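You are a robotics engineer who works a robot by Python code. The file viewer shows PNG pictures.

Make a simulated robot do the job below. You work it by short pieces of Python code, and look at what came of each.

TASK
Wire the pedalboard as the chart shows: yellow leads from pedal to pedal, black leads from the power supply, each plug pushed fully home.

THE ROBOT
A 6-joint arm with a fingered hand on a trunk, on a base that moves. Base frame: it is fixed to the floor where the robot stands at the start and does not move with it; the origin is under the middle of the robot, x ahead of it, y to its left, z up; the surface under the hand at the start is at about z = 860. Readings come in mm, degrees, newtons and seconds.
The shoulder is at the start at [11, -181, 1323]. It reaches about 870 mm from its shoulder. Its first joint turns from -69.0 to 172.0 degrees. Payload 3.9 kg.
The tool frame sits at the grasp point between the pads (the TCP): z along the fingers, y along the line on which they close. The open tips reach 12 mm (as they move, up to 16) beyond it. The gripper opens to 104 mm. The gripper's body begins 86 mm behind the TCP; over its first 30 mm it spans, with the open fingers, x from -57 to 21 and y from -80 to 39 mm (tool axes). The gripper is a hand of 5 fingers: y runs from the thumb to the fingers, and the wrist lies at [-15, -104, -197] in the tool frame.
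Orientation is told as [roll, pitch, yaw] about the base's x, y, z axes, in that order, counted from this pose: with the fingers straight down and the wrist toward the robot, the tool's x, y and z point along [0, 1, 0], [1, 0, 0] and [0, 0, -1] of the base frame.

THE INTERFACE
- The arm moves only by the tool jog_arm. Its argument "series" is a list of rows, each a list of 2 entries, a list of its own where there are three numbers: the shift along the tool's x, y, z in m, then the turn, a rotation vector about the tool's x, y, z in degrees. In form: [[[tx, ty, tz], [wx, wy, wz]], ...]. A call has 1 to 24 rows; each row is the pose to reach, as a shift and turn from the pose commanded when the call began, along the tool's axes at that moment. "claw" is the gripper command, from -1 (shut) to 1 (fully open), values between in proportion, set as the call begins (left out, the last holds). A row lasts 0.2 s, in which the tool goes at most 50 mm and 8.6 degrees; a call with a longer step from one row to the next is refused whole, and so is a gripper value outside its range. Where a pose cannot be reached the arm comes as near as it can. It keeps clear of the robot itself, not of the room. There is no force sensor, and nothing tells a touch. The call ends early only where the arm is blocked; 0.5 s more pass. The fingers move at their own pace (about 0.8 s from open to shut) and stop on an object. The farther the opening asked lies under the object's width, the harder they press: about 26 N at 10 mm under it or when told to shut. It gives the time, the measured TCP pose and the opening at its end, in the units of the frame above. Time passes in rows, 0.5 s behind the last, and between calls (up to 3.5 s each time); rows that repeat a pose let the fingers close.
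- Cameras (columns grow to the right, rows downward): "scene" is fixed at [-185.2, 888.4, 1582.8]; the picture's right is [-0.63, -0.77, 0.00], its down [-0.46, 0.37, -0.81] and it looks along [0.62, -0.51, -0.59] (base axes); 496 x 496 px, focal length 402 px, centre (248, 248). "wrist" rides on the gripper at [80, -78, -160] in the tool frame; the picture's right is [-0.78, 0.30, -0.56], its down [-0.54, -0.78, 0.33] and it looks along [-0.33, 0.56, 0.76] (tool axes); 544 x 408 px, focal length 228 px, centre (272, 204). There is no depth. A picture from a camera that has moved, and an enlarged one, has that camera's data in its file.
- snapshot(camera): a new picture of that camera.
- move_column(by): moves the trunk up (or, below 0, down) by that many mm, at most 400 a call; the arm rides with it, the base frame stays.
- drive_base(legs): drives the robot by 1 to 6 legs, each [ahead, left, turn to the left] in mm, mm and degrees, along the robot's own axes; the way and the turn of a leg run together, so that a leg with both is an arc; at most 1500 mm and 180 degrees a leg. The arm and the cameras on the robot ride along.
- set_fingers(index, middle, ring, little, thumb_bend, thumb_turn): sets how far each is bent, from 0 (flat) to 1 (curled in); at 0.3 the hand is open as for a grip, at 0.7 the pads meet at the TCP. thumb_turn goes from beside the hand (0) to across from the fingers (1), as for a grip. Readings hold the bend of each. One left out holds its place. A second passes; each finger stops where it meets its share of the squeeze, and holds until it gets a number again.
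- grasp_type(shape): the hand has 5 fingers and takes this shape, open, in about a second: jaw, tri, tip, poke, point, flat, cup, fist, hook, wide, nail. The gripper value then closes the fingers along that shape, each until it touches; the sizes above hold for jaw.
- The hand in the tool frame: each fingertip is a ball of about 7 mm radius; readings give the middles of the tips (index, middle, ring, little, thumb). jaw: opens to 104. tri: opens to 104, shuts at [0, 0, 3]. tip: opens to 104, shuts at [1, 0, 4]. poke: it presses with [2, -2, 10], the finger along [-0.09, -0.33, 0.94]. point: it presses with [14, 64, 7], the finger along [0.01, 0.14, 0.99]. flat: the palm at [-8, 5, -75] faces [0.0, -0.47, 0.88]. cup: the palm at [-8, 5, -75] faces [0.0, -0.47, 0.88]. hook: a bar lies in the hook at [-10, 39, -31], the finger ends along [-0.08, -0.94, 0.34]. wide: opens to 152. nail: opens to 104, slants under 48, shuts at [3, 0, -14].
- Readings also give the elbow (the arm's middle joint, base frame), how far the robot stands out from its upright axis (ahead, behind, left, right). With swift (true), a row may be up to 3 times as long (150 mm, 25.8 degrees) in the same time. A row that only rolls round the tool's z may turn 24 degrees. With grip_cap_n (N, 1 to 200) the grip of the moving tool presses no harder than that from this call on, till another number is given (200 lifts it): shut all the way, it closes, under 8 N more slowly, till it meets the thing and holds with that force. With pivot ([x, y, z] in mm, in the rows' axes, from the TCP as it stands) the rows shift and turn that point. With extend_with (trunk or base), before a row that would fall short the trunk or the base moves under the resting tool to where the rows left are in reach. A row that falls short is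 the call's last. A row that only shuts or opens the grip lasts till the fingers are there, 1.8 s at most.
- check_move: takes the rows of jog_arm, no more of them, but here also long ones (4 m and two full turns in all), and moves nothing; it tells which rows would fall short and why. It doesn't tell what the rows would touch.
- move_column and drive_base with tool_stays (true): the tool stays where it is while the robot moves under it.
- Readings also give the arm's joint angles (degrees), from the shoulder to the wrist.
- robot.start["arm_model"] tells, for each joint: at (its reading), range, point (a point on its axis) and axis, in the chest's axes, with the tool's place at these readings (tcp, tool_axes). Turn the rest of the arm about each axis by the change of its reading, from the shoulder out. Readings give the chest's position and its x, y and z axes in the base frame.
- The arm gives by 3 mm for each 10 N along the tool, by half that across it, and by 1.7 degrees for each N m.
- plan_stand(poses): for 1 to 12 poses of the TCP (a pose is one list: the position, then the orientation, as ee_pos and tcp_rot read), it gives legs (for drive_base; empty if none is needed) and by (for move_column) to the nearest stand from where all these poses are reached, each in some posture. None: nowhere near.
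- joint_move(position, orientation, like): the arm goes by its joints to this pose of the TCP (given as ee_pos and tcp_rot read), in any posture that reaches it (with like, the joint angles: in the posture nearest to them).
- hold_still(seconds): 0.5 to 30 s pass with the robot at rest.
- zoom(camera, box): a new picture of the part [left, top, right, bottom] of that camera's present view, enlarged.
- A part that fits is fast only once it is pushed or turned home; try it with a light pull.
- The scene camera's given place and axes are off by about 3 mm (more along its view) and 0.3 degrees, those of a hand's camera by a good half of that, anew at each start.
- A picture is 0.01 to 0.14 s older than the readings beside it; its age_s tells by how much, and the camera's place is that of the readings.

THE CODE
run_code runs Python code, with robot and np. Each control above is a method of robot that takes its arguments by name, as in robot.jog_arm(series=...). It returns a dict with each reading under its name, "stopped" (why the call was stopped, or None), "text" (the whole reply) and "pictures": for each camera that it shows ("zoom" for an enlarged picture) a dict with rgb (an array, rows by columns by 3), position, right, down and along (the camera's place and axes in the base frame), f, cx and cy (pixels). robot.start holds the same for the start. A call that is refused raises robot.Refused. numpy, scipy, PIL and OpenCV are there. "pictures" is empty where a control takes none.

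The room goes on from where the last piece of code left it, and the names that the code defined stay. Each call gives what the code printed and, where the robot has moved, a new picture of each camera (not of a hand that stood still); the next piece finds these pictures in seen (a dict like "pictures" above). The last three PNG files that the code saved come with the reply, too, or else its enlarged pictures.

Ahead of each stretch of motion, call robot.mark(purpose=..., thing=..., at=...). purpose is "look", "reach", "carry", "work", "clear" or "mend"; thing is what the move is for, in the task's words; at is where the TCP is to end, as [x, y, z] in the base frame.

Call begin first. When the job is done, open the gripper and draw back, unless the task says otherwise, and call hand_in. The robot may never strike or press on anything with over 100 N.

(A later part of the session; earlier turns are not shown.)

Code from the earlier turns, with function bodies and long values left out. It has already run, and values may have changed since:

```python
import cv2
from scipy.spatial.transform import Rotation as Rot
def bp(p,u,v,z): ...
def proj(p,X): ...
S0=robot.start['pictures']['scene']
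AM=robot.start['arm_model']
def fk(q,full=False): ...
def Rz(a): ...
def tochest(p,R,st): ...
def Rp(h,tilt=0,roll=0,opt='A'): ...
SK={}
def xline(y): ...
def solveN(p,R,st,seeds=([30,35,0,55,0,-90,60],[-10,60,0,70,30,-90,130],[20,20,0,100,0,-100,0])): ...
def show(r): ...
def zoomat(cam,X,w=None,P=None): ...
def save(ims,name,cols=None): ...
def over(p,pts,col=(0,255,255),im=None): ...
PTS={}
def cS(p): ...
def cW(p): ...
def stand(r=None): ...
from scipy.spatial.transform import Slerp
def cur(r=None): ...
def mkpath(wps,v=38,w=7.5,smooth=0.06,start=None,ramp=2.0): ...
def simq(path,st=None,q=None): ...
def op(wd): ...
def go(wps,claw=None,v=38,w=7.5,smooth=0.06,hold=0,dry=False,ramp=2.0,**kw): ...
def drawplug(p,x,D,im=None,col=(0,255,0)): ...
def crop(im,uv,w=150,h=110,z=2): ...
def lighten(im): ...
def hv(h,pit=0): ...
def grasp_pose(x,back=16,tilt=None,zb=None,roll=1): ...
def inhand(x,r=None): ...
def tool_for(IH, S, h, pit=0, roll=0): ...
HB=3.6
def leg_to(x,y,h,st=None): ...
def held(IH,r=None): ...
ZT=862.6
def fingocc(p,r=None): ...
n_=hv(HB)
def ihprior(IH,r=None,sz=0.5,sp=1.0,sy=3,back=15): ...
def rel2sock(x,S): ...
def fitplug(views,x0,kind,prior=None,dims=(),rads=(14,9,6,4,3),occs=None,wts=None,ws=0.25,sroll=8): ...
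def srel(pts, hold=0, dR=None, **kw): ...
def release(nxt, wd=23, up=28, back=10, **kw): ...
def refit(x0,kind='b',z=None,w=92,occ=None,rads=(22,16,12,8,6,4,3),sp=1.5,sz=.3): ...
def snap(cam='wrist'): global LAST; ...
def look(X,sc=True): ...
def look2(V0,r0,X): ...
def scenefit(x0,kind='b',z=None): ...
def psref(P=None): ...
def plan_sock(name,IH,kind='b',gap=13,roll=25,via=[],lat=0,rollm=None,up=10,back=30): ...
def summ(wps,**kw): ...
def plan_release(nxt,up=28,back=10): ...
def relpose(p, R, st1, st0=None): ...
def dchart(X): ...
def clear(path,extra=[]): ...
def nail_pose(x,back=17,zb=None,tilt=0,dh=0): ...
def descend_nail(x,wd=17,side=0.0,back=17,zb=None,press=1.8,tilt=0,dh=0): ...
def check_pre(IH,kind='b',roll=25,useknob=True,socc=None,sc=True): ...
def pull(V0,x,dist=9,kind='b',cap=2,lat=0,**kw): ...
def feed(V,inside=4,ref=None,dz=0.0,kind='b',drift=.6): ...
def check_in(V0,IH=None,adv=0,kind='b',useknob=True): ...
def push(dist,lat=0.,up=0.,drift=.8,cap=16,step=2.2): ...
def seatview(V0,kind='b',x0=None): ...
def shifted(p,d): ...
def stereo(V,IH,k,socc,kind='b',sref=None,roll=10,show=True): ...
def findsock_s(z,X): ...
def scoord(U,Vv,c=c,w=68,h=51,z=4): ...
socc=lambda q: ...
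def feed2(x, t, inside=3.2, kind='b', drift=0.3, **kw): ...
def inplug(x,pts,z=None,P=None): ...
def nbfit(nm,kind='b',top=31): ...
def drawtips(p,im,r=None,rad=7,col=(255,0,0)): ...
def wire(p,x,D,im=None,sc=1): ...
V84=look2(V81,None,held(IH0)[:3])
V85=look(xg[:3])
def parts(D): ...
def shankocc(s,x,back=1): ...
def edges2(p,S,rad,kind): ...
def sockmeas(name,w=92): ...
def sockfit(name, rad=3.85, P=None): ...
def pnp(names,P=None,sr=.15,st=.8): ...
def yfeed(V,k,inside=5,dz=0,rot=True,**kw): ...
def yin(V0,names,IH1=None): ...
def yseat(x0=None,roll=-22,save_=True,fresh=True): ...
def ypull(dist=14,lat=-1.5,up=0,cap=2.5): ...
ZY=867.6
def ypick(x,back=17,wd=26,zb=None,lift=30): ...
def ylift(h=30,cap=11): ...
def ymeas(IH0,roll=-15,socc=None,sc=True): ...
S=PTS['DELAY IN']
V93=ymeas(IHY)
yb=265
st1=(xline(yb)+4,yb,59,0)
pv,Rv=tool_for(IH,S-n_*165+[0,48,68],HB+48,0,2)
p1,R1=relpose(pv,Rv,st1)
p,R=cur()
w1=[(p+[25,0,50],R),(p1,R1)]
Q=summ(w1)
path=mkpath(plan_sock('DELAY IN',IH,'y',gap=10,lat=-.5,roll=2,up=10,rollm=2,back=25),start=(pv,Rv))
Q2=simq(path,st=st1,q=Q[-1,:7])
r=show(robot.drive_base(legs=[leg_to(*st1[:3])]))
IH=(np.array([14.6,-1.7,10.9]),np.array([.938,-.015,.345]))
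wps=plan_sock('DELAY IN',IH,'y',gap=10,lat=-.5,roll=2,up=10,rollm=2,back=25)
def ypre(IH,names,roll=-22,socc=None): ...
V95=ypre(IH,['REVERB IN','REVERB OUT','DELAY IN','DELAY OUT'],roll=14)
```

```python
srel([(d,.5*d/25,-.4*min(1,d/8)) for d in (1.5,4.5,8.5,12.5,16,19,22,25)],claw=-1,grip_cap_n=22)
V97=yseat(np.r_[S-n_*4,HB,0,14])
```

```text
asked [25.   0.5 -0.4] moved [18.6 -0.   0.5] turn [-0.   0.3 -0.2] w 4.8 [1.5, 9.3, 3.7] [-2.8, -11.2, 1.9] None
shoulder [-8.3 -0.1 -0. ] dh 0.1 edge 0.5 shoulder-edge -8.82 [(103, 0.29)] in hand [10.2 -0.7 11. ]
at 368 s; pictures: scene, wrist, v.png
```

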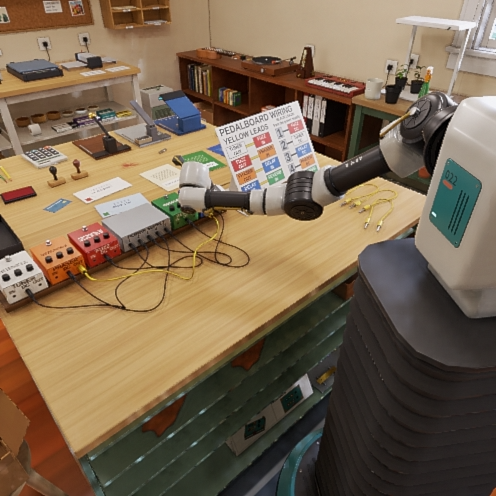

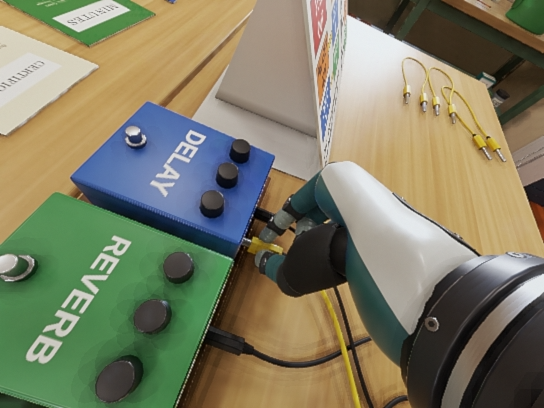

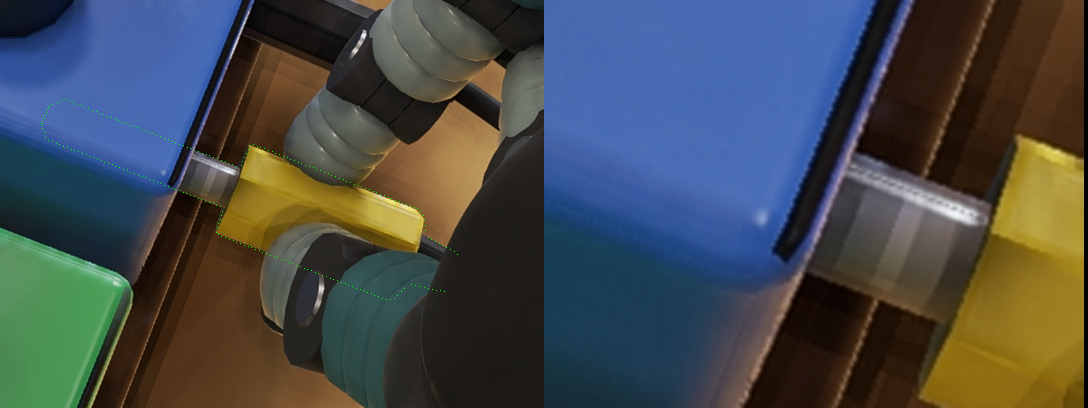

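```python
srel([(-4,0,0),(-8,0,-.6),(-11.5,.1,-2),(-13.6,.2,-3.2)],claw=op(17),grip_cap_n=24)
srel([(0,0,0)],claw=-1,grip_cap_n=24)
V98=yseat(np.r_[S-n_*8.3,HB,0,14])
```

```text
asked [-13.6   0.2  -3.2] moved [-9.2  1.1 -5.1] turn [-0.1 -0.3  0.4] w 16.5 [0.7, 15.3, 3.1] [-0.5, -18.1, 2.9] None
asked [0 0 0] moved [ 0.2 -0.3 -0.1] turn [ 0.  -0.  -0.1] w 6.7 [1.2, 10.2, 4.0] [0.4, -11.6, 2.7] None
shoulder [-6.1 -1.1  0. ] dh 0.1 edge -2.65 shoulder-edge -3.46 [(126, 0.25)] in hand [21.5 -0.4 11.1]
at 370 s; pictures: scene, wrist, v.png
```

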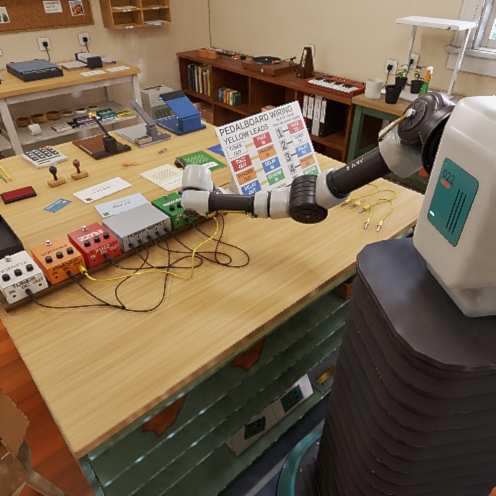

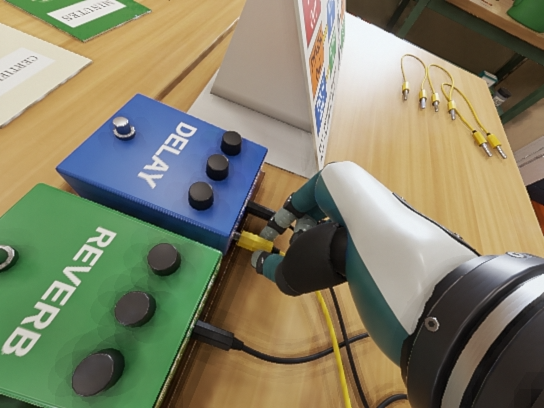

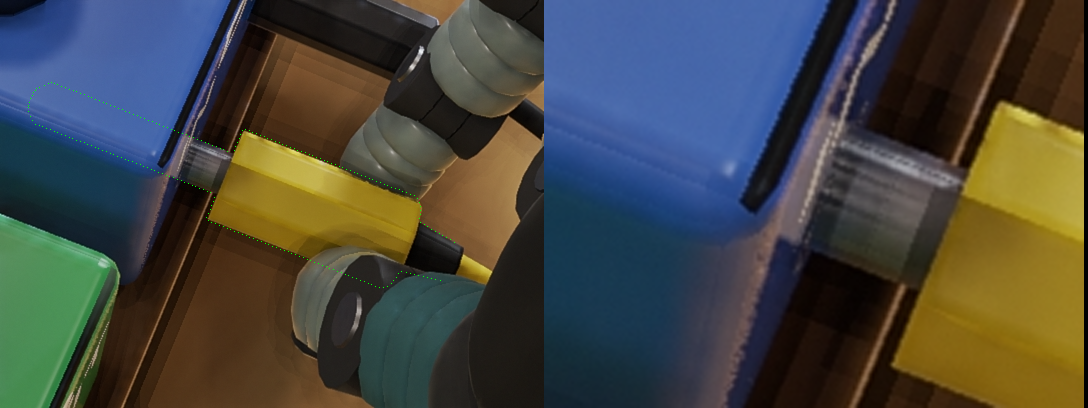

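```python
push(16.3,lat=0,up=0.3,drift=.9,cap=24,step=2.4)
V99=yseat(np.r_[S,HB,0,14])
```

```text
asked [16.3  0.9  0.3] moved [ 9.4  0.8 -0.8] turn [-0.1  0.6 -0.3] w 6.8 [1.2, 10.7, 4.2] [-2.5, -11.2, 2.1] None
shoulder [ 0.5 -0.7 -0. ] dh -1.5 edge 0.1 shoulder-edge 0.39 [(73, 0.74)] in hand [19.4 -0.   9.4]
at 372 s; pictures: scene, wrist, v.png
```

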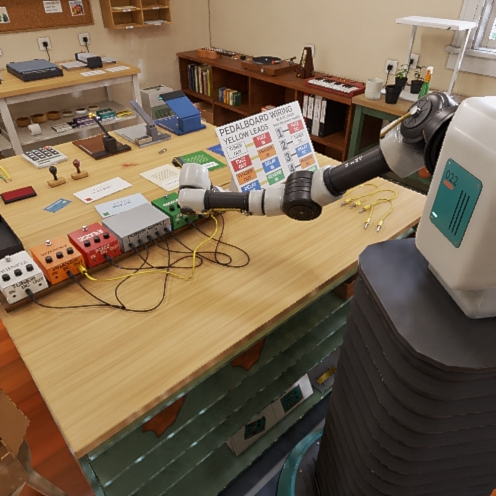

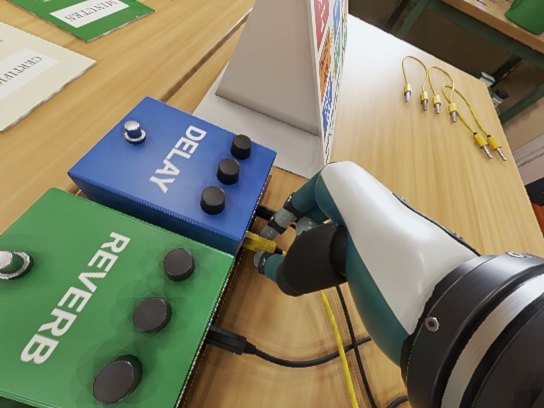

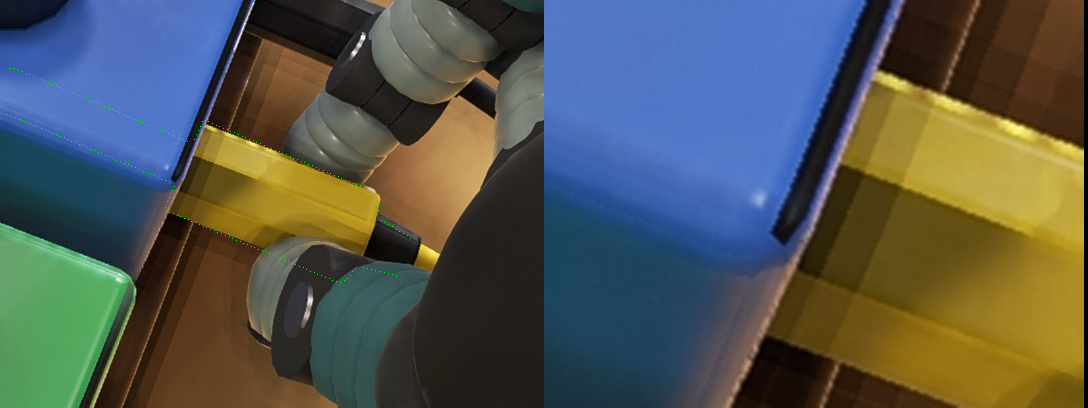

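```python
robot.mark(purpose='work',thing="light pull on the yellow plug in DELAY IN",at=[748,279,904])
ypull(12,-.9)
V100=yseat(np.r_[S,HB,0,14],save_=False)
snap('scene')
z1=zoomat('wrist',np.array([490,-200,866.]),150);z2=zoomat('scene',np.array([490,-200,866.]),90)
save([V100['im'],crop(V100['a']['rgb'],proj(cW(V100['a']),S),90,68,3),z1,z2],'v.png',2)
```

```text
asked [-12.   -0.9   0. ] moved [-3.1 -0.  -2.2] turn [ 0.2 -0.7  0.2] w 8.2 [1.2, 10.7, 4.2] [2.1, -13.8, 3.0] None
shoulder [ 1.2  0.4 -0. ] dh -0.4 edge 0.15 shoulder-edge 1.03 [(90, 0.42)] in hand [22.8 -1.  10.1]
at 374 s; pictures: scene, wrist, v.png
```

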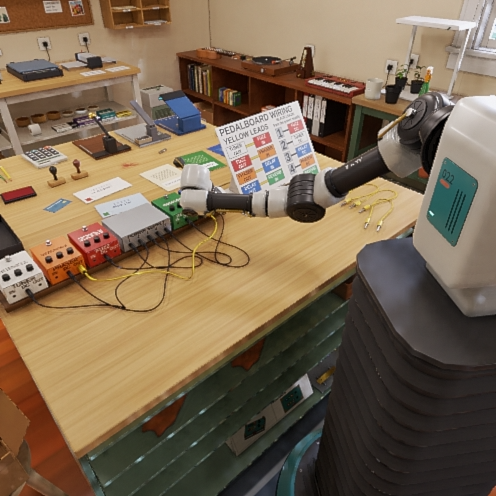

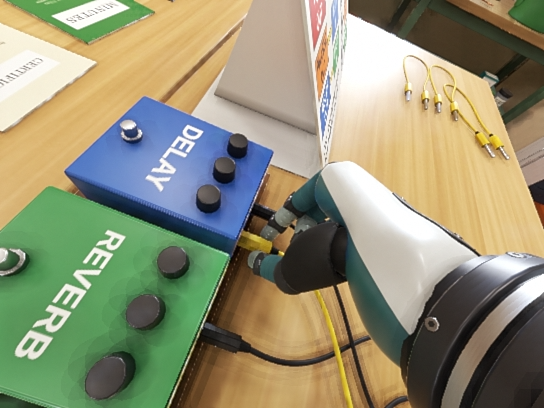

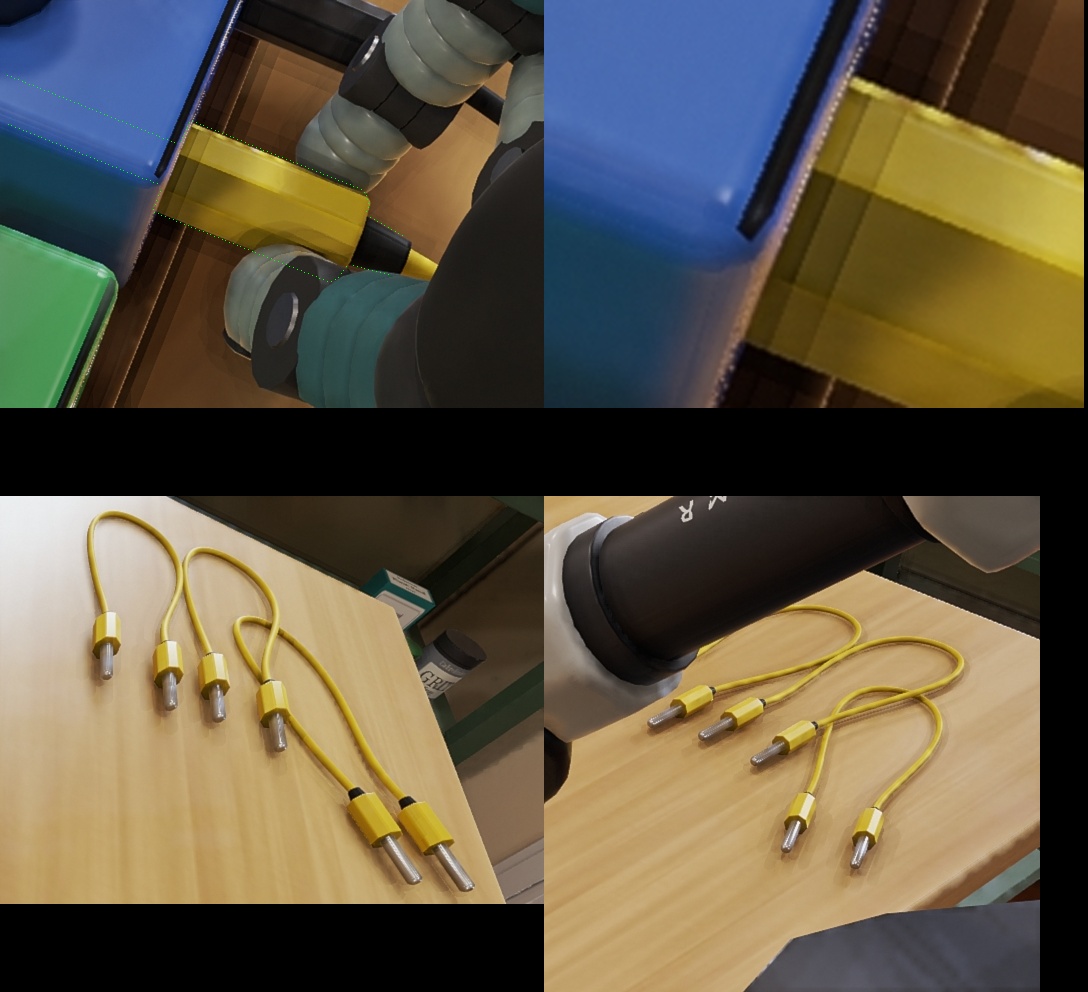

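```python
print(LAST['stands out'],S0.keys() if isinstance(S0,dict) else type(S0))
s0=cS(S0);im=cv2.resize(S0['rgb'],None,fx=2,fy=2,interpolation=cv2.INTER_CUBIC)
sn=cS(seen['scene']);imn=cv2.resize(seen['scene']['rgb'],None,fx=2,fy=2,interpolation=cv2.INTER_CUBIC)
w85=V85['S'];im3=cv2.resize(V84['S']['rgb'],None,fx=2,fy=2,interpolation=cv2.INTER_CUBIC)
for I in (im,imn,im3):
  for X in (-400,-200,0,200,400):
    for Y in (-1000,-800,-600,-400,-200,0):
        u,v=proj(s0,np.array([X,Y,0.]))*2
        if 0<u<992 and 0<v<992: cv2.circle(I,(int(u),int(v)),3,(0,255,255),-1);cv2.putText(I,f'{X//100},{Y//100}',(int(u)+3,int(v)),0,.4,(0,255,255),1)
save([im[:,400:],imn[:,400:]],'v.png')
z=zoomat('wrist',np.array([545,-290,866.]),70);z2=zoomat('wrist',np.array([485,-230,866.]),70)
save([z,z2],'w.png')
w=cW(V93['full']);print('left edge',bp(w,0,265,ZT),bp(w,238,42,ZT),'near edge',bp(w,100,312,ZT),bp(w,300,405,ZT))
for yb in (-120,-160,-200,-260):
    st=(xline(yb)+4,yb,59,0)
    for xx_ in ([596,-165,ZY,90,0,0],[526,-179,ZY,91,0,0],[424,-113,ZY,116,0,0]):
        q=solveN(*grasp_pose(np.array(xx_,float),17,22,ZT+6,0),st);print(yb,xx_[0],None if q is None else q.round())
```

```text
[501.0, 305.0, 284.0, 666.0] dict_keys(['position', 'right', 'down', 'along', 'f', 'cx', 'cy', 'age_s', 'rgb'])
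left edge [293.8 875.9 862.6] [750.1 903.3 862.6] near edge [296.1 789.3 862.6] [301.3 617.5 862.6]
-120 596 None
-120 526 None
-120 424 None
-160 596 None
-160 526 None
-160 424 [-65.  65.   0. 120. -35. -31. 135.]
-200 596 [-54.  72.   0. 107. -12. -37. 142.]
-200 526 None
-200 424 [-47.  40.   0. 126.  -4. -39.  82.]
-260 596 [-28.  46.   0. 109.   2. -51.  99.]
-260 526 [-38.  42.   0. 119.  -7. -53. 103.]
-260 424 [-31.  22.   0. 126.   3. -53.  58.]
at 374 s; pictures: v.png, w.png
```

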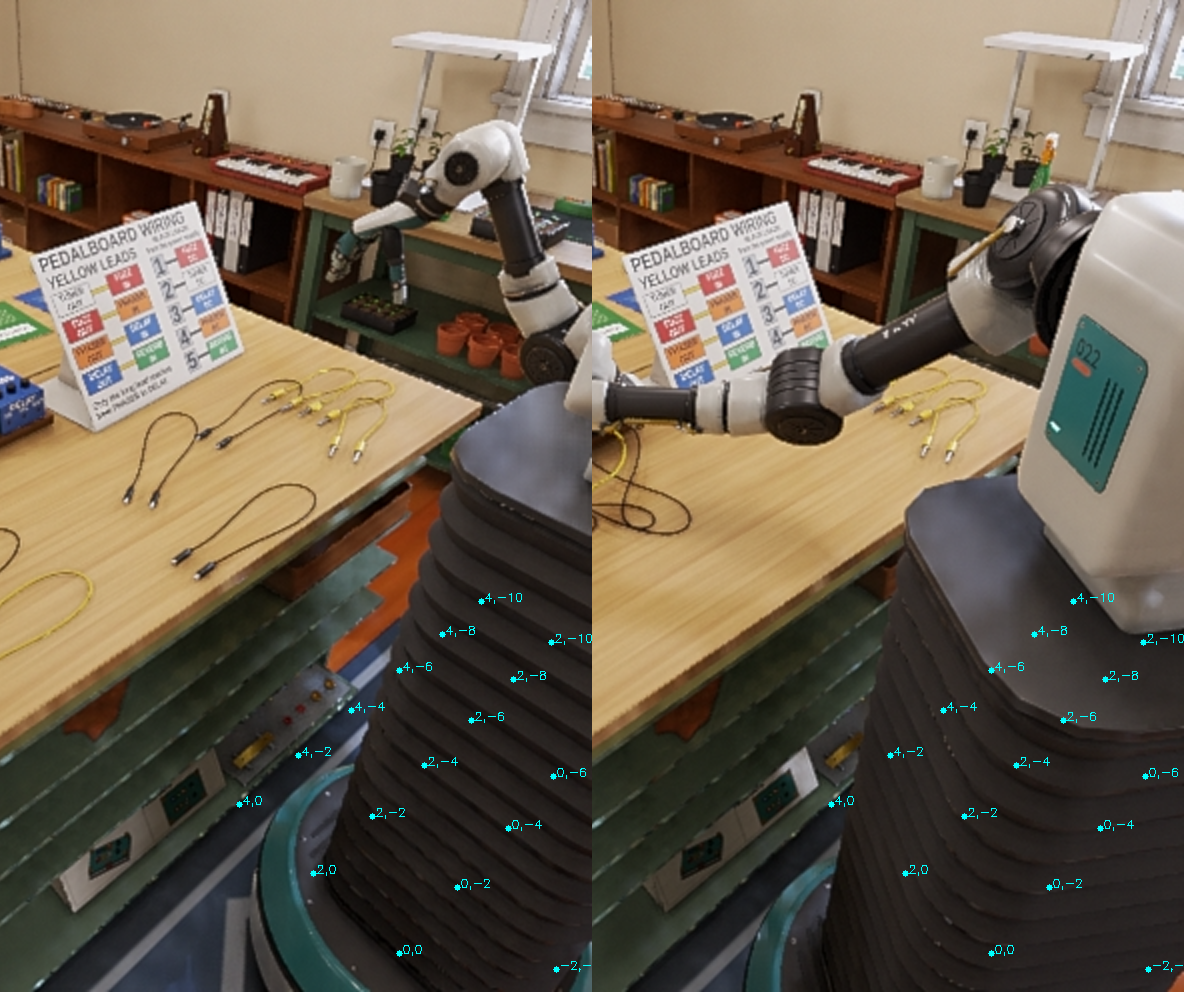

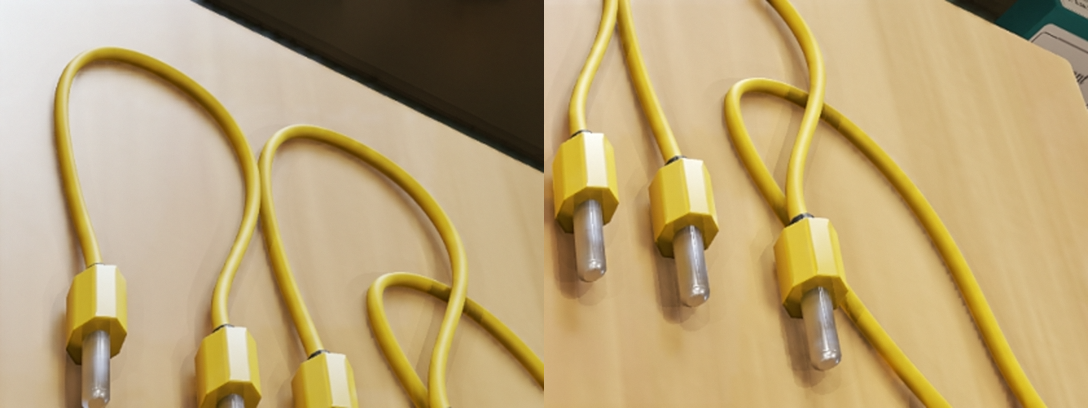

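```python
def ridepath(p,R,st0,st1,n=14):
    a,l,t=leg_to(*st1[:3],st=st0);o=[];loc=Rz(-st0[2])@(p-np.r_[st0[:2],0]);Rl=Rz(-st0[2])@R
    for s in np.linspace(0,1,n):
        th=np.radians(t*s)
        A=np.eye(2) if abs(th)<1e-5 else np.array([[np.sin(th),-(1-np.cos(th))],[1-np.cos(th),np.sin(th)]])/th
        c=np.r_[st0[:2],0]+Rz(st0[2])@np.r_[A@np.array([a,l])*s,0];Q=Rz(st0[2]+t*s);o.append((c+Q@loc,Q@Rl,c))
    return o
xA=np.array([596,-165,ZY,90,0,0.])
pg,Rg=grasp_pose(xA,17,22,ZT+6,0);ph=pg-Rg[:,2]*20+[0,0,30]
p,R=cur()
for yb,hb in ((-150,35),(-190,40),(-120,30),(-220,45)):
    st1=(xline(yb)+2,yb,hb,0);p1,R1=relpose(ph,Rg,st1)
    pm=p*.62+p1*.38+[0,30,0];pm[2]=960;Rm=Slerp([0,1],Rot.from_matrix([R,R1]))(.33).as_matrix()
    print(yb,hb,p1.round(),end=' ');Q=summ(plan_release([(pm,Rm),(p1,R1)]))
    rp=ridepath(p1,R1,stand(),st1);print('  ',Q[-1].round(),clear([k[:2] for k in rp]),'base x over line',max(k[2][0]-xline(k[2][1]) for k in rp))
    pp,RR=relpose(pg,Rg,st1);q0=simq([(pp,RR)],q=Q[-1,:7])[-1,:7];print('  grasp',q0.round())
    for hd,tl in ((90,45),(60,45),(35,45),(35,60),(15,50),(60,65)):
        Rh=Rp(hd,tl,0);pH=np.array([556,-140,1300.])+hv(hd)*25
        Qh=simq(mkpath([(pg+[0,0,50],Rg),(pH,Rh)],start=(pg,Rg)),st=st1,q=q0);print('     ',hd,tl,Qh[-1].round(),Qh[:,5].min().round(),Qh[:,1].max().round(),Qh[:,7].max().round(1))
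```

```text
-150 35 [544. 468. 920.] 19 min [  -5.8   29.2    0.    53.7  -10.6 -101.2   56.2    0. ] max [ 28.7  33.9   0.  110.1  19.5 -61.3 132.9   0. ] step 8.657826158697944
   [ -6.  34.   0. 110.  19. -61.  56.   0.] {'cam': 262, 'wrist': 226, 'mcp': 117, 'pip': 85, 'thumbIP': 152, 'thumb': 169, 'little': 88, 'back': 152, 'tips': 110} base x over line 23.779215094422007
  grasp [ -5.  27.   0. 102.  16. -56.  51.]
      90 45 [ -1.  81.   0.  94.  68. -95. 117.   0.] -115.0 102.0 59.1
      60 45 [ 11.  59.   0. 106.  31. -56. 134.   0.] -115.0 79.0 39.9
      35 45 [ 14.  35.   0. 112. -19. -35. 118.   0.] -115.0 71.0 39.8
      35 60 [  6.  42.   0. 118. -10. -47. 138.   0.] -115.0 76.0 40.0
      15 50 [ 11.  12.   0. 113. -65. -47. 106.   0.] -115.0 68.0 39.6
      60 65 [ -7.  81.   0. 113.  35. -89. 166.   0.] -115.0 100.0 40.1
-190 40 [545. 456. 920.] 18 min [ -42.4   54.5    0.    36.6   -4.6 -115.   104.2    0. ] max [ -6.8  66.    0.   83.3  32.2 -67.3 165.5  19.7] step 7.803126971753734
   [ -42.   65.    0.   81.   32. -115.  104.   20.] {'cam': 268, 'wrist': 238, 'mcp': 124, 'pip': 92, 'thumbIP': 159, 'thumb': 178, 'little': 96, 'back': 160, 'tips': 117} base x over line 20.822736585061698
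  grasp [ -41.   56.    0.   75.   28. -115.   98.]
      90 45 [ -33.  115.    0.   71.   81. -115.  172.  178.] -115.0 133.0 293.4
      60 45 [ -25.   87.    0.   80.   38. -111.  172.   36.] -115.0 117.0 230.5
      35 45 [-23.  62.   0.  85. -16. -93. 162.   0.] -115.0 107.0 227.3
      35 60 [ -31.   67.    0.   92.   -8. -104.  172.   30.] -115.0 118.0 239.9
      15 50 [ -26.   39.    0.   84.  -60. -108.  153.    0.] -115.0 105.0 227.1
      60 65 [ -37.  128.    0.   82.   76. -115.  172.  277.] -115.0 134.0 321.7
-120 30 [540. 490. 920.] 20 min [ -66.    88.1    0.    12.9   17.6 -115.   142.8  133.2] max [ -45.9   98.     0.    62.3   55.  -115.   172.   256.4] step 7.530878066148318
   [ -66.   98.    0.   60.   55. -115.  143.  256.] {'cam': 255, 'wrist': 215, 'mcp': 111, 'pip': 78, 'thumbIP': 145, 'thumb': 162, 'little': 79, 'back': 143, 'tips': 103} base x over line 26.50460584620115
  grasp [ -66.   90.    0.   55.   50. -115.  138.]
      90 45 [ -55.  140.    0.   45.  105. -115. -162.  166.] -115.0 147.0 378.4
      60 45 [ -50.  120.    0.   57.   67. -115. -143.   17.] -115.0 147.0 378.9
      35 45 [ -47.   97.    0.   63.   20.  -97. -155.    0.] -115.0 147.0 379.4
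      35 60 [ -56.  104.    0.   70.   28. -109. -136.    0.] -115.0 147.0 378.9
      15 50 [ -51.   74.    0.   66.  -26. -107. -167.    0.] -115.0 147.0 379.4
      60 65 [ -65.  146.    0.   69.   76. -115. -108.  172.] -115.0 147.0 378.3
-220 45 [551. 436. 920.] 18 min [ -66.   100.1    0.     2.    28.8 -115.   -16.1  199.3] max [ 44.4 147.    0.  144.  164.   93.  162.  708.5] step 164.08558969823957
   [ 42. 147.   0. 144.  61.  89. -16. 489.] {'cam': 273, 'wrist': 246, 'mcp': 130, 'pip': 96, 'thumbIP': 164, 'thumb': 184, 'little': 103, 'back': 166, 'tips': 121} base x over line 16.71064626003642
  grasp [ 36. 147.   0. 144.  55.  90. -15.]
      90 45 [  66.  135.    0.  144.  164. -115. -172.  306.] -115.0 147.0 498.6
      60 45 [  58.  127.    0.  144.  164. -115. -155.  171.] -115.0 147.0 496.2
      35 45 [  56.  120.    0.  140.  156. -115. -138.  123.] -115.0 147.0 498.3
      35 60 [  46.  120.    0.  144.  161. -115. -126.   43.] -115.0 147.0 498.5
      15 50 [  55.  118.    0.  130.  141. -115. -119.   97.] -115.0 147.0 618.0
      60 65 [  43.  132.    0.  144.  164. -115. -137.  138.] -115.0 147.0 494.8
at 374 s; pictures: none, as the robot has not moved
```

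```python
print({k:(v if k!='joints' else [j['at'] for j in v]) for k,v in AM.items()} if isinstance(AM,dict) else AM)
import types
used=set()
for nm,f in list(globals().items()):
    if isinstance(f,types.FunctionType) and f.__globals__ is globals():
        def rec(c):
            for n in c.co_names:
                if n in globals() and not callable(globals()[n]) and not isinstance(globals()[n],types.ModuleType): used.add(n)
            for k_ in c.co_consts:
                if isinstance(k_,types.CodeType): rec(k_)
        rec(f.__code__)
print(sorted(used))
```

```text
{'at': [30.51, 18.79, 0.0, 122.21, -159.69, 113.63, -169.23], 'range': [[-66.0, 170.0], [-23.0, 147.0], [0.0, 0.0], [2.0, 144.0], [-164.0, 164.0], [-115.0, 115.0], [-172.0, 172.0]], 'point': [[38.9, -108.4, -4.7], [38.9, -178.1, -4.5], [86.6, -210.3, -85.4], [223.9, -285.3, -258.8], [295.5, -276.7, -187.5], [383.7, -180.2, -16.6], [417.1, -180.4, -60.3]], 'axis': [[0.0, -1.0, 0.0024], [-0.8611, -0.0012, -0.5084], [0.0, 0.0, 0.0], [-0.1638, -0.946, 0.2796], [0.4721, 0.1737, 0.8643], [-0.147, 0.9822, -0.1171], [0.6071, -0.0039, -0.7946]], 'slides': [False, False, False, False, False, False, False], 'tcp': [489.5, -166.1, -213.2], 'tool_axes': [[0.0014, 1.0, -0.0038], [1.0, -0.0014, 0.0067], [0.0066, -0.0038, -1.0]]}
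['AX', 'CS', 'CT', 'CV', 'CW', 'DIM', 'FIX', 'G', 'GN', 'HB', 'HP', 'IDX', 'KIND', 'LAST', 'LN', 'OBS', 'PL', 'PT', 'PTS', 'RA', 'RB', 'RBb', 'RCT', 'RNG', 'S', 'SK', 'T0R', 'T0p', 'TILT', 'ZB', 'ZT', 'ZY', 'cL1', 'cL2', 'cbl', 'ce1', 'ce2', 'n_', 'poly', 'q0', 'robot', 'roll', 'rs', 'seen', 'x']
at 374 s; pictures: none, as the robot has not moved
```

```python
q0=np.array(AM['at'],float)
print('model check',fk(np.array(LAST['joint angles']))[0]-tochest(*cur(),stand())[0])
def study():
  p,R=cur()
  for yb,hb in ((-150,35),(-190,40),(-190,30),(-230,45)):
    st1=(xline(yb)+2,yb,hb,0);p1,R1=relpose(ph,Rg,st1)
    pm=p*.62+p1*.38+[0,30,0];pm[2]=960;Rm=Slerp([0,1],Rot.from_matrix([R,R1]))(.33).as_matrix()
    print(yb,hb,p1.round(),end=' ');Q=summ(plan_release([(pm,Rm),(p1,R1)]))
    pp,RR=relpose(pg,Rg,st1);qa=simq([(pp,RR)],q=Q[-1,:7])[-1,:7];print('  grasp',qa.round())
    for hd,tl in ((90,45),(90,65),(60,45),(35,45),(35,60),(15,50),(60,65)):
        Rh=Rp(hd,tl,0);pH=np.array([556,-140,1300.])+hv(hd)*25
        Qh=simq(mkpath([(pg+[0,0,50],Rg),(pH,Rh)],start=(pg,Rg)),st=st1,q=qa);print('     ',hd,tl,Qh[-1].round(),Qh[:,5].min().round(),Qh[:,1].max().round(),Qh[:,7].max().round(1))
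study()
```

```text
model check [2.5 3.7 3.1]
-150 35 [544. 468. 920.] 19 min [  -5.8   29.2    0.    53.7  -10.6 -101.2   56.2    0. ] max [ 28.7  33.9   0.  110.1  19.5 -61.3 132.9   0. ] step 8.657826158697944
  grasp [ -5.  27.   0. 102.  16. -56.  51.]
      90 45 [ 12.  95.   0. 136.  63. -53. 109.   0.] -71.0 95.0 11.3
      90 65 [ 11.  82.   0. 139.  62. -44. 107.  93.] -62.0 101.0 146.9
      60 45 [  47.    9.    0.  131.  -11. -115.   67.   48.] -115.0 38.0 48.0
      35 45 [  49.   -7.    0.  119.  -49. -114.   66.    0.] -114.0 32.0 0.0
      35 60 [  40.   -9.    0.  128.  -47. -100.   75.    0.] -101.0 34.0 0.0
      15 50 [  48.  -12.    0.  111.  -68. -106.   82.    0.] -106.0 31.0 0.0
      60 65 [  29.   21.    0.  142.    2. -103.   93.    0.] -103.0 51.0 0.0
-190 40 [545. 456. 920.] 18 min [  -7.9   29.4    0.    53.8  -10.7 -101.4   62.7    0. ] max [ 28.6  34.    0.  111.6  15.2 -62.1 132.9   0. ] step 8.890164615292235
  grasp [ -7.  27.   0. 104.  11. -56.  58.]
      90 45 [ 13.  92.   0. 138.  59. -60. 114.   0.] -80.0 92.0 18.6
      90 65 [ 16.  71.   0. 144.  66. -58. 101. 147.] -63.0 78.0 189.9
      60 45 [  47.    7.    0.  130.  -18. -115.   65.   45.] -115.0 37.0 44.8
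      35 45 [  49.   -7.    0.  118.  -53. -113.   68.    0.] -113.0 32.0 0.0
      35 60 [ 40. -10.   0. 126. -52. -99.  77.   0.] -100.0 33.0 0.0
      15 50 [  48.  -11.    0.  109.  -71. -108.   85.    0.] -108.0 31.0 0.0
      60 65 [  31.   15.    0.  141.   -7. -105.   89.    0.] -105.0 47.0 0.0
-190 30 [504. 550. 920.] 20 min [   5.5   15.3    0.    53.6  -15.8 -101.5   41.7    0. ] max [ 28.7  32.9   0.  105.4  10.9 -69.  133.    0. ] step 8.53416974706154
  grasp [  6.  12.   0.  97.   9. -61.  40.]
      90 45 [  46.   16.    0.  128.   30. -115.   68.    2.] -115.0 19.0 2.3
      90 65 [ 29.  35.   0. 134.  44. -81.  90.   0.] -81.0 36.0 0.0
      60 45 [  50.  -11.    0.  121.  -27. -114.   56.    0.] -114.0 13.0 0.0
      35 45 [  50.  -22.    0.  110.  -57. -104.   67.    0.] -104.0 13.0 0.0
      35 60 [ 41. -23.   0. 119. -56. -88.  74.  22.] -89.0 13.0 22.2
      15 50 [ 49. -23.   0. 101. -74. -99.  87.  17.] -99.0 13.0 16.9
      60 65 [ 37.  -9.   0. 132. -17. -98.  70.   0.] -98.0 15.0 0.0
-230 45 [548. 445. 920.] 18 min [  -9.4   29.6    0.    53.7  -10.7 -101.6   68.6    0. ] max [ 28.7  34.    0.  112.4  11.3 -63.4 133.    0. ] step 8.680804303380981
  grasp [ -8.  27.   0. 104.   7. -57.  64.]
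      90 45 [ 13.  92.   0. 139.  55. -63. 119.   0.] -84.0 92.0 17.0
      90 65 [ 23.  55.   0. 144.  52. -79. 104. 100.] -79.0 74.0 189.6
      60 45 [  48.    6.    0.  128.  -24. -115.   65.   39.] -115.0 36.0 38.8
      35 45 [  50.   -6.    0.  115.  -56. -113.   71.    0.] -113.0 32.0 0.0
      35 60 [ 40.  -9.   0. 124. -55. -99.  80.   0.] -100.0 32.0 0.0
      15 50 [  49.  -10.    0.  106.  -72. -109.   88.    0.] -109.0 31.0 0.0
      60 65 [  32.   11.    0.  139.  -14. -105.   86.    0.] -105.0 43.0 0.0
at 374 s; pictures: none, as the robot has not moved
```

```python
def legs_to(st1,n=2):
    s0=stand();L=[];a=s0
    for i in range(1,n+1):
        f=i/n;b=(s0[0]+(st1[0]-s0[0])*f,s0[1]+(st1[1]-s0[1])*f,s0[2]+(st1[2]-s0[2])*f,0);L.append(leg_to(*b[:3],st=a));a=b
    return L
st1=(xline(-150)-2,-150,35,0);p,R=cur();p1,R1=relpose(ph+[0,0,10],Rg,st1)
pm=p*.62+p1*.38+[0,10,0];pm[2]=965;Rm=Slerp([0,1],Rot.from_matrix([R,R1]))(.33).as_matrix()
summ(plan_release([(pm,Rm),(p1,R1)]))
robot.mark(purpose='clear',thing="yellow plug in DELAY IN",at=[round(v) for v in p1])
release([(pm,Rm),(p1,R1)],wd=19)
robot.mark(purpose='reach',thing="first plug of a short yellow lead (DELAY OUT to REVERB IN)",at=[round(v) for v in pg])
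r=show(robot.drive_base(legs=legs_to(st1)));print(r['text'][:300])
snap();snap('scene')
xa,im=refit(xA,'y',rads=(30,22,16,12,8,6,4,3))
save([im],'v.png')
```

```text
19 min [  -5.3   32.7    0.    53.8  -10.4 -101.5   56.7    0. ] max [ 28.6  35.2   0.  110.8  20.5 -62.5 132.9   0. ] step 8.90162746425068
t 379.1 stopped None pos [546.7, 469.7, 930.5] rot [21.9, 0.0, 23.6] w 16.9 q [-4.0, 33.4, 0.0, 110.6, 19.1, -63.4, 55.9] base [-12.2, 268.4, 58.7] trunk [-425.0, 32.0]
t 383.6 stopped None pos [598.6, -193.5, 929.9] rot [22.0, 0.0, -0.2] w 16.9 q [-4.1, 33.4, 0.0, 110.5, 19.1, -63.2, 55.9] base [4.2, -153.8, 35.0] trunk [-425.0, 32.0]
time: 383.6
ee_pos: [598.6, -193.5, 929.9]
tcp_rot: [22.0, 0.0, -0.2]
width: 16.9
shape: tip
bend: [0.62, 0.93, 0.95, 0.96, 0.64, 1.0]
fingertips: [[1.1, 17.3, 3.9], [-8.9, -4.0, -48.8], [-25.3, -7.2, -55.4], [-36.0, -8.1, -61.8], [0.9, -19.2, 4.2]]
joint angles: [-4.1, 33.4, 0.0, 110.5, 19.1, -63.2
plug [ 597.5 -166.2  867.6   91.2    0.   -11.4] moved [ 1.5 -1.2 -0.   1.2] [(197, 0.39)]
at 384 s; pictures: scene, wrist, v.png
```

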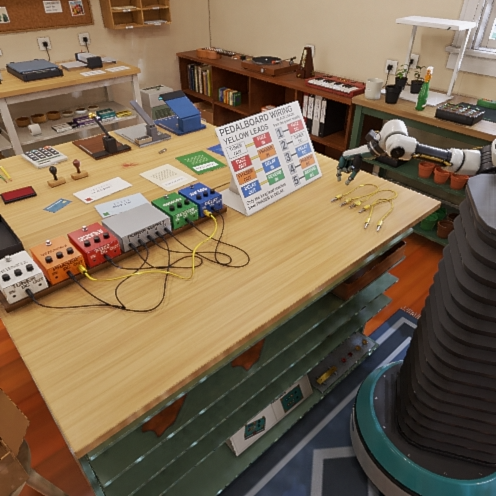

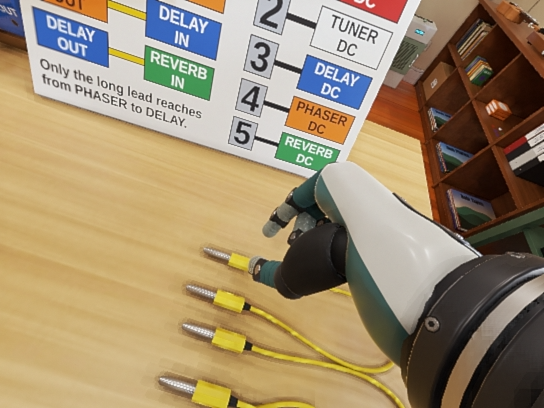

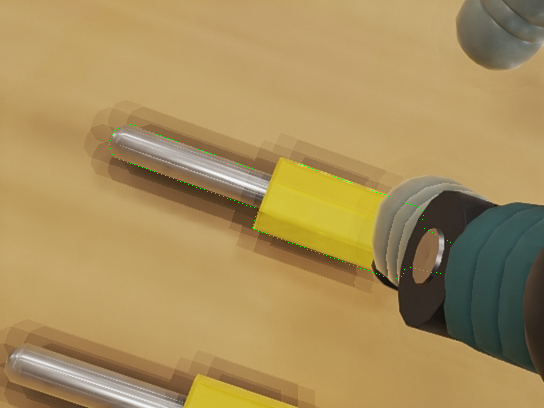

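```python
XS={}
for nm,x0_ in (('y2',[557,-167,ZY,92,0,-12]),('y3',[526,-179,ZY,91,0,-12]),('y4',[487,-181,ZY,92,0,-12])):
    XS[nm],im=refit(np.array(x0_,float),'y',w=130,rads=(30,22,16,12,8,6,4,3))
S=PTS['DELAY OUT']
pg=ypick(xa,back=18,wd=23)
robot.mark(purpose='carry',thing="short yellow lead's first plug to DELAY OUT",at=[722,217,908])
ylift()
IHY=(np.array([15.7,-1.4,12]),np.array([.935,-.02,.355]))
V101=ymeas(IHY)
```

```text
plug [ 557.5 -167.8  867.7   92.1   -0.5  -22.5] moved [ 0.5 -0.8  0.1  0.1] [(196, 0.2)]
plug [ 526.8 -180.5  867.7   92.1    0.3  -18.6] moved [ 0.8 -1.5  0.1  1.1] [(207, 0.74)]
plug [ 486.8 -182.   867.6   92.2    0.7   -8.2] moved [-0.2 -1.   0.   0.2] [(209, 0.57)]
t 385.8 stopped None pos [598.0, -185.6, 873.0] rot [21.7, 0.3, 1.0] w 23.3 q [-2.8, 26.5, 0.0, 101.1, 16.5, -56.3, 48.8] base [4.2, -153.7, 35.0] trunk [-425.0, 32.0]
tips [-0.8, 17.8, 3.8] [0.0, -19.7, 3.1]
tips at [array([-18.8, -17.8,   1.5]), array([-18.2,  19.6,   2.6])]
t 386.6 stopped None pos [599.3, -184.2, 872.8] rot [21.7, 0.1, 1.1] w 7.8 q [-2.8, 26.5, 0.0, 101.1, 16.2, -56.1, 48.9] base [4.3, -153.7, 35.0] trunk [-425.0, 32.0]
tips [1.0, 11.0, 5.1] [0.4, -15.0, 3.4]
t 388.1 stopped None pos [598.2, -184.6, 900.8] rot [21.7, 0.4, 1.0] w 7.9 q [-2.8, 29.0, 0.0, 105.6, 17.7, -60.4, 51.0] base [4.2, -153.7, 35.0] trunk [-425.0, 32.0]
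[1.2, 10.3, 3.6] [-0.1, -14.5, 2.3]
wrist+prior (array([15.781, -2.394, 12.059]), array([ 0.933, -0.051,  0.355])) [(253, 0.6)] -23
wrist free  (array([15.502, -2.012, 12.888]), array([ 0.939, -0.06 ,  0.338])) [(251, 0.62)]
stereo      (array([15.968, -2.776, 11.248]), array([ 0.935, -0.051,  0.35 ])) [(255, 0.64), (55, 0.22)]
at 388 s; pictures: scene, wrist, v.png
```

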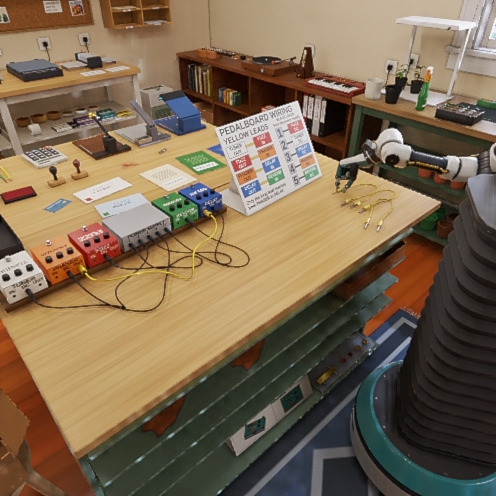

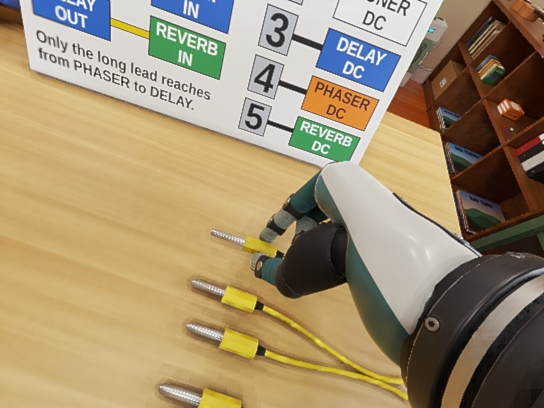

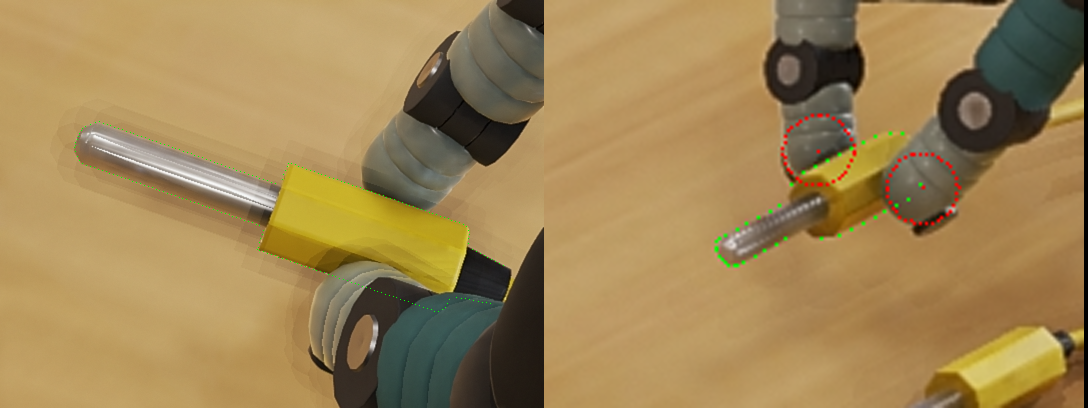

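```python
def topview(P=None,x0=280,x1=820,y0=-60,y1=920,sc=1.3,z=865):
    P=cS(P or seen['scene'])
    ys=np.arange(y1,y0,-1/sc);xs=np.arange(x1,x0,-1/sc);Y,X=np.meshgrid(ys,xs)
    uv=proj(P,np.c_[X.ravel(),Y.ravel(),np.full(X.size,z)]).reshape(*X.shape,2).astype(np.float32)-.5
    im=cv2.remap(P['rgb'],uv[...,0],uv[...,1],cv2.INTER_CUBIC)
    for x in range(300,x1,100):
        for y in range(int(np.ceil(y0/100))*100,y1,100):
            c=(int((y1-y)*sc),int((x1-x)*sc));cv2.circle(im,c,2,(0,255,255),-1);cv2.putText(im,f'{x},{y}',(c[0]+3,c[1]-3),0,.33,(0,255,255),1)
    return im
z=robot.zoom(camera='scene',box=[0,150,330,480])['pictures']['zoom']
save([topview(z)],'v.png')
```

```text
at 388 s; pictures: v.png
```

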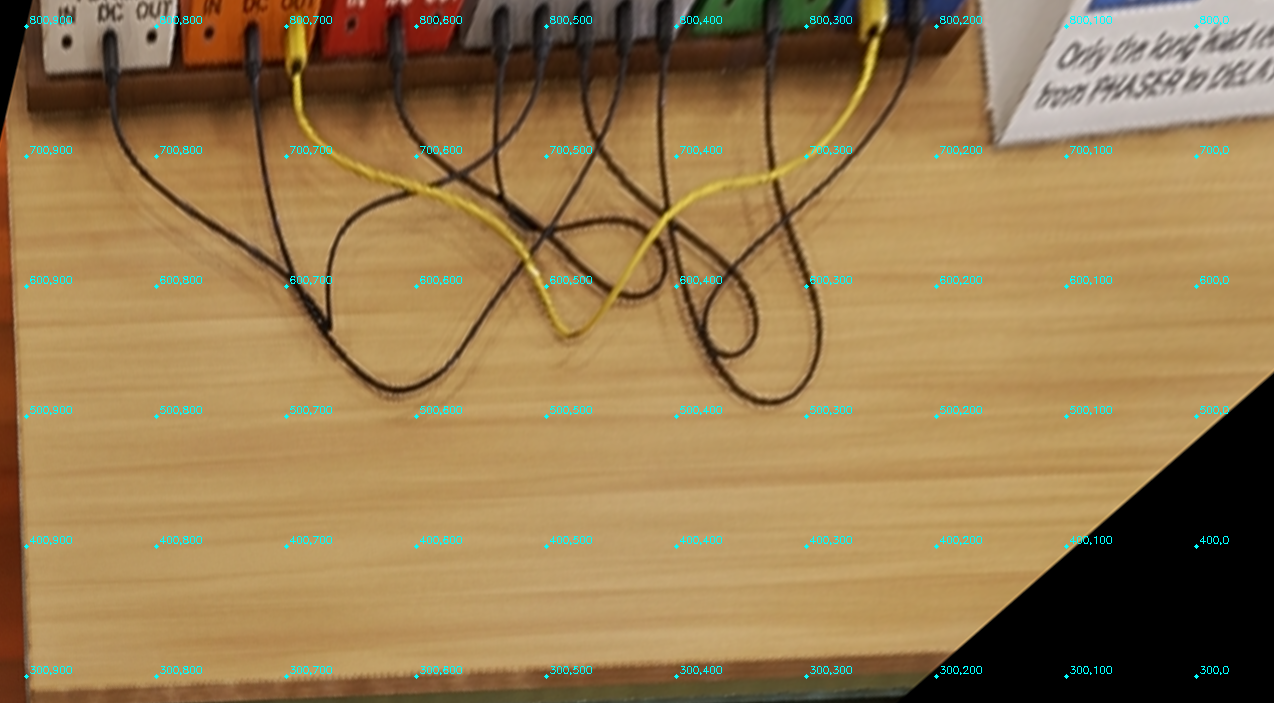

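```python
IH=(np.array([15.8,-2.3,12.0]),np.array([.935,-.05,.353]))
def lay_wps(T,d,zt,Rhi,IH,name,roll,hd0,tl0):
    # T: where the hanging tip lands; d: heading of the sweep; zt: TCP height at touch
    pre=plan_sock(name,IH,'y',gap=10,lat=-.5,roll=roll,up=22,rollm=roll,back=32);W=[]
    for off,dz,f in ((0,4,0),(40,-4,.08),(90,-22,.2),(150,-60,.36),(215,-135,.58),(265,-245,.82)):
        hd=hd0+(HB+6-hd0)*f;tl=tl0+(22-tl0)*f**1.6
        W.append((np.r_[T,zt+dz]+hv(d)*off+hv(hd)*22,Rp(hd,tl,roll*f)))
    return W+pre
def study(T,d,name,roll,ybs,opts,tip2,hb=59):
  p,R=cur()
  for yb in ybs:
    st1=(xline(yb)+4,yb,hb,0)
    for hd,tl in opts:
        pH,RH=np.r_[T,1302]+hv(hd)*22,Rp(hd,tl,0);p1,R1=relpose(pH,RH,st1)
        h1=hd+stand()[2]-hb;h0=np.degrees(np.arctan2(R[1,0],R[0,0]));Ra=Rp(h0+(h1-h0)*.85,22+(tl-22)*.9,0)
        w1=[(p+[0,3,40],R),(np.r_[tip2,1255]+hv(h1)*22,Ra),(p1*[1,1,0]*.4+np.r_[tip2,0]*.6+[0,0,1296]+hv(h1)*13,R1),(p1,R1)]
        Q=simq(mkpath(w1));path=mkpath(lay_wps(T,d,1272,RH,IH,name,roll,hd,tl),start=(pH,RH));Q2=simq(path,st=st1,q=Q[-1,:7])
        print(yb,hd,tl,p1.round(),'lift',Q[:,:7].min(0).round()[[1,5]],Q[:,:7].max(0).round()[[1,3]],Q[:,7].max().round(1),'end',Q[-1,:7].round(),'lay',Q2[:,:7].min(0).round()[[1,5]],Q2[:,:7].max(0).round()[[1,3,6]],Q2[:,7].max().round(1),Q2[-1,3].round(),min(clear(path).values()))
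study((425,385),-35,'DELAY OUT',4,(150,200),((59,45),(59,58),(40,45),(40,55),(25,42),(80,55)),(556,-138))
```

```text
150 59 45 [ 511. -101. 1302.] lift [ -23. -113.] [ 33. 130.] 15.4 end [  48.  -23.    0.  123.  -68. -107.   58.] lay [ -23. -115.] [ 29. 125. 138.] 31.3 57.0 25
150 59 58 [ 511. -101. 1302.] lift [ -23. -103.] [ 34. 133.] 61.8 end [ 40. -23.   0. 131. -67. -91.  63.] lay [ -23. -114.] [ 29. 132. 138.] 54.8 57.0 25
150 40 45 [ 514. -108. 1302.] lift [ -23. -109.] [ 32. 127.] 26.5 end [  48.  -23.    0.  113.  -82. -105.   74.] lay [ -23. -115.] [ 29. 116. 138.] 40.3 57.0 25
150 40 55 [ 514. -108. 1302.] lift [ -23. -100.] [ 33. 129.] 67.1 end [ 41. -23.   0. 119. -85. -92.  80.] lay [ -23. -115.] [ 29. 120. 138.] 61.1 57.0 25
150 25 42 [ 515. -114. 1302.] lift [ -23. -115.] [ 32. 124.] 0.0 end [  51.  -23.    0.  103.  -89. -114.   85.] lay [ -22. -115.] [ 29. 107. 138.] 57.4 57.0 25
150 80 55 [ 505.  -96. 1302.] lift [ -16. -115.] [ 39. 139.] 2.7 end [  44.  -16.    0.  139.  -38. -114.   55.] lay [ -15. -114.] [ 32. 140. 138.] 0.0 57.0 25
200 59 45 [ 492. -148. 1302.] lift [ -19. -115.] [ 33. 132.] 0.0 end [  49.  -19.    0.  132.  -65. -115.   50.] lay [ -18. -115.] [ 44. 134. 139.] 69.3 66.0 25
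200 59 58 [ 492. -148. 1302.] lift [ -23. -104.] [ 34. 139.] 17.6 end [  41.  -23.    0.  139.  -63. -100.   57.] lay [ -23. -115.] [ 44. 141. 139.] 23.8 66.0 25
200 40 45 [ 496. -154. 1302.] lift [ -23. -110.] [ 32. 127.] 0.2 end [  47.  -23.    0.  122.  -81. -108.   65.] lay [ -22. -115.] [ 40. 125. 139.] 73.8 66.0 25
200 40 55 [ 496. -154. 1302.] lift [ -23. -100.] [ 33. 129.] 45.8 end [ 40. -23.   0. 128. -83. -94.  72.] lay [ -23. -115.] [ 40. 129. 139.] 45.5 66.0 25
200 25 42 [ 496. -160. 1302.] lift [ -19. -115.] [ 32. 124.] 4.4 end [  50.  -19.    0.  112.  -89. -115.   76.] lay [ -19. -115.] [ 38. 116. 139.] 89.0 66.0 25
200 80 55 [ 487. -142. 1302.] lift [  -5. -115.] [ 39. 144.] 54.2 end [  45.   -5.    0.  144.  -30. -115.   57.] lay [  -3. -115.] [ 60. 144. 145.] 49.3 66.0 25
at 388 s; pictures: none, as the robot has not moved
```

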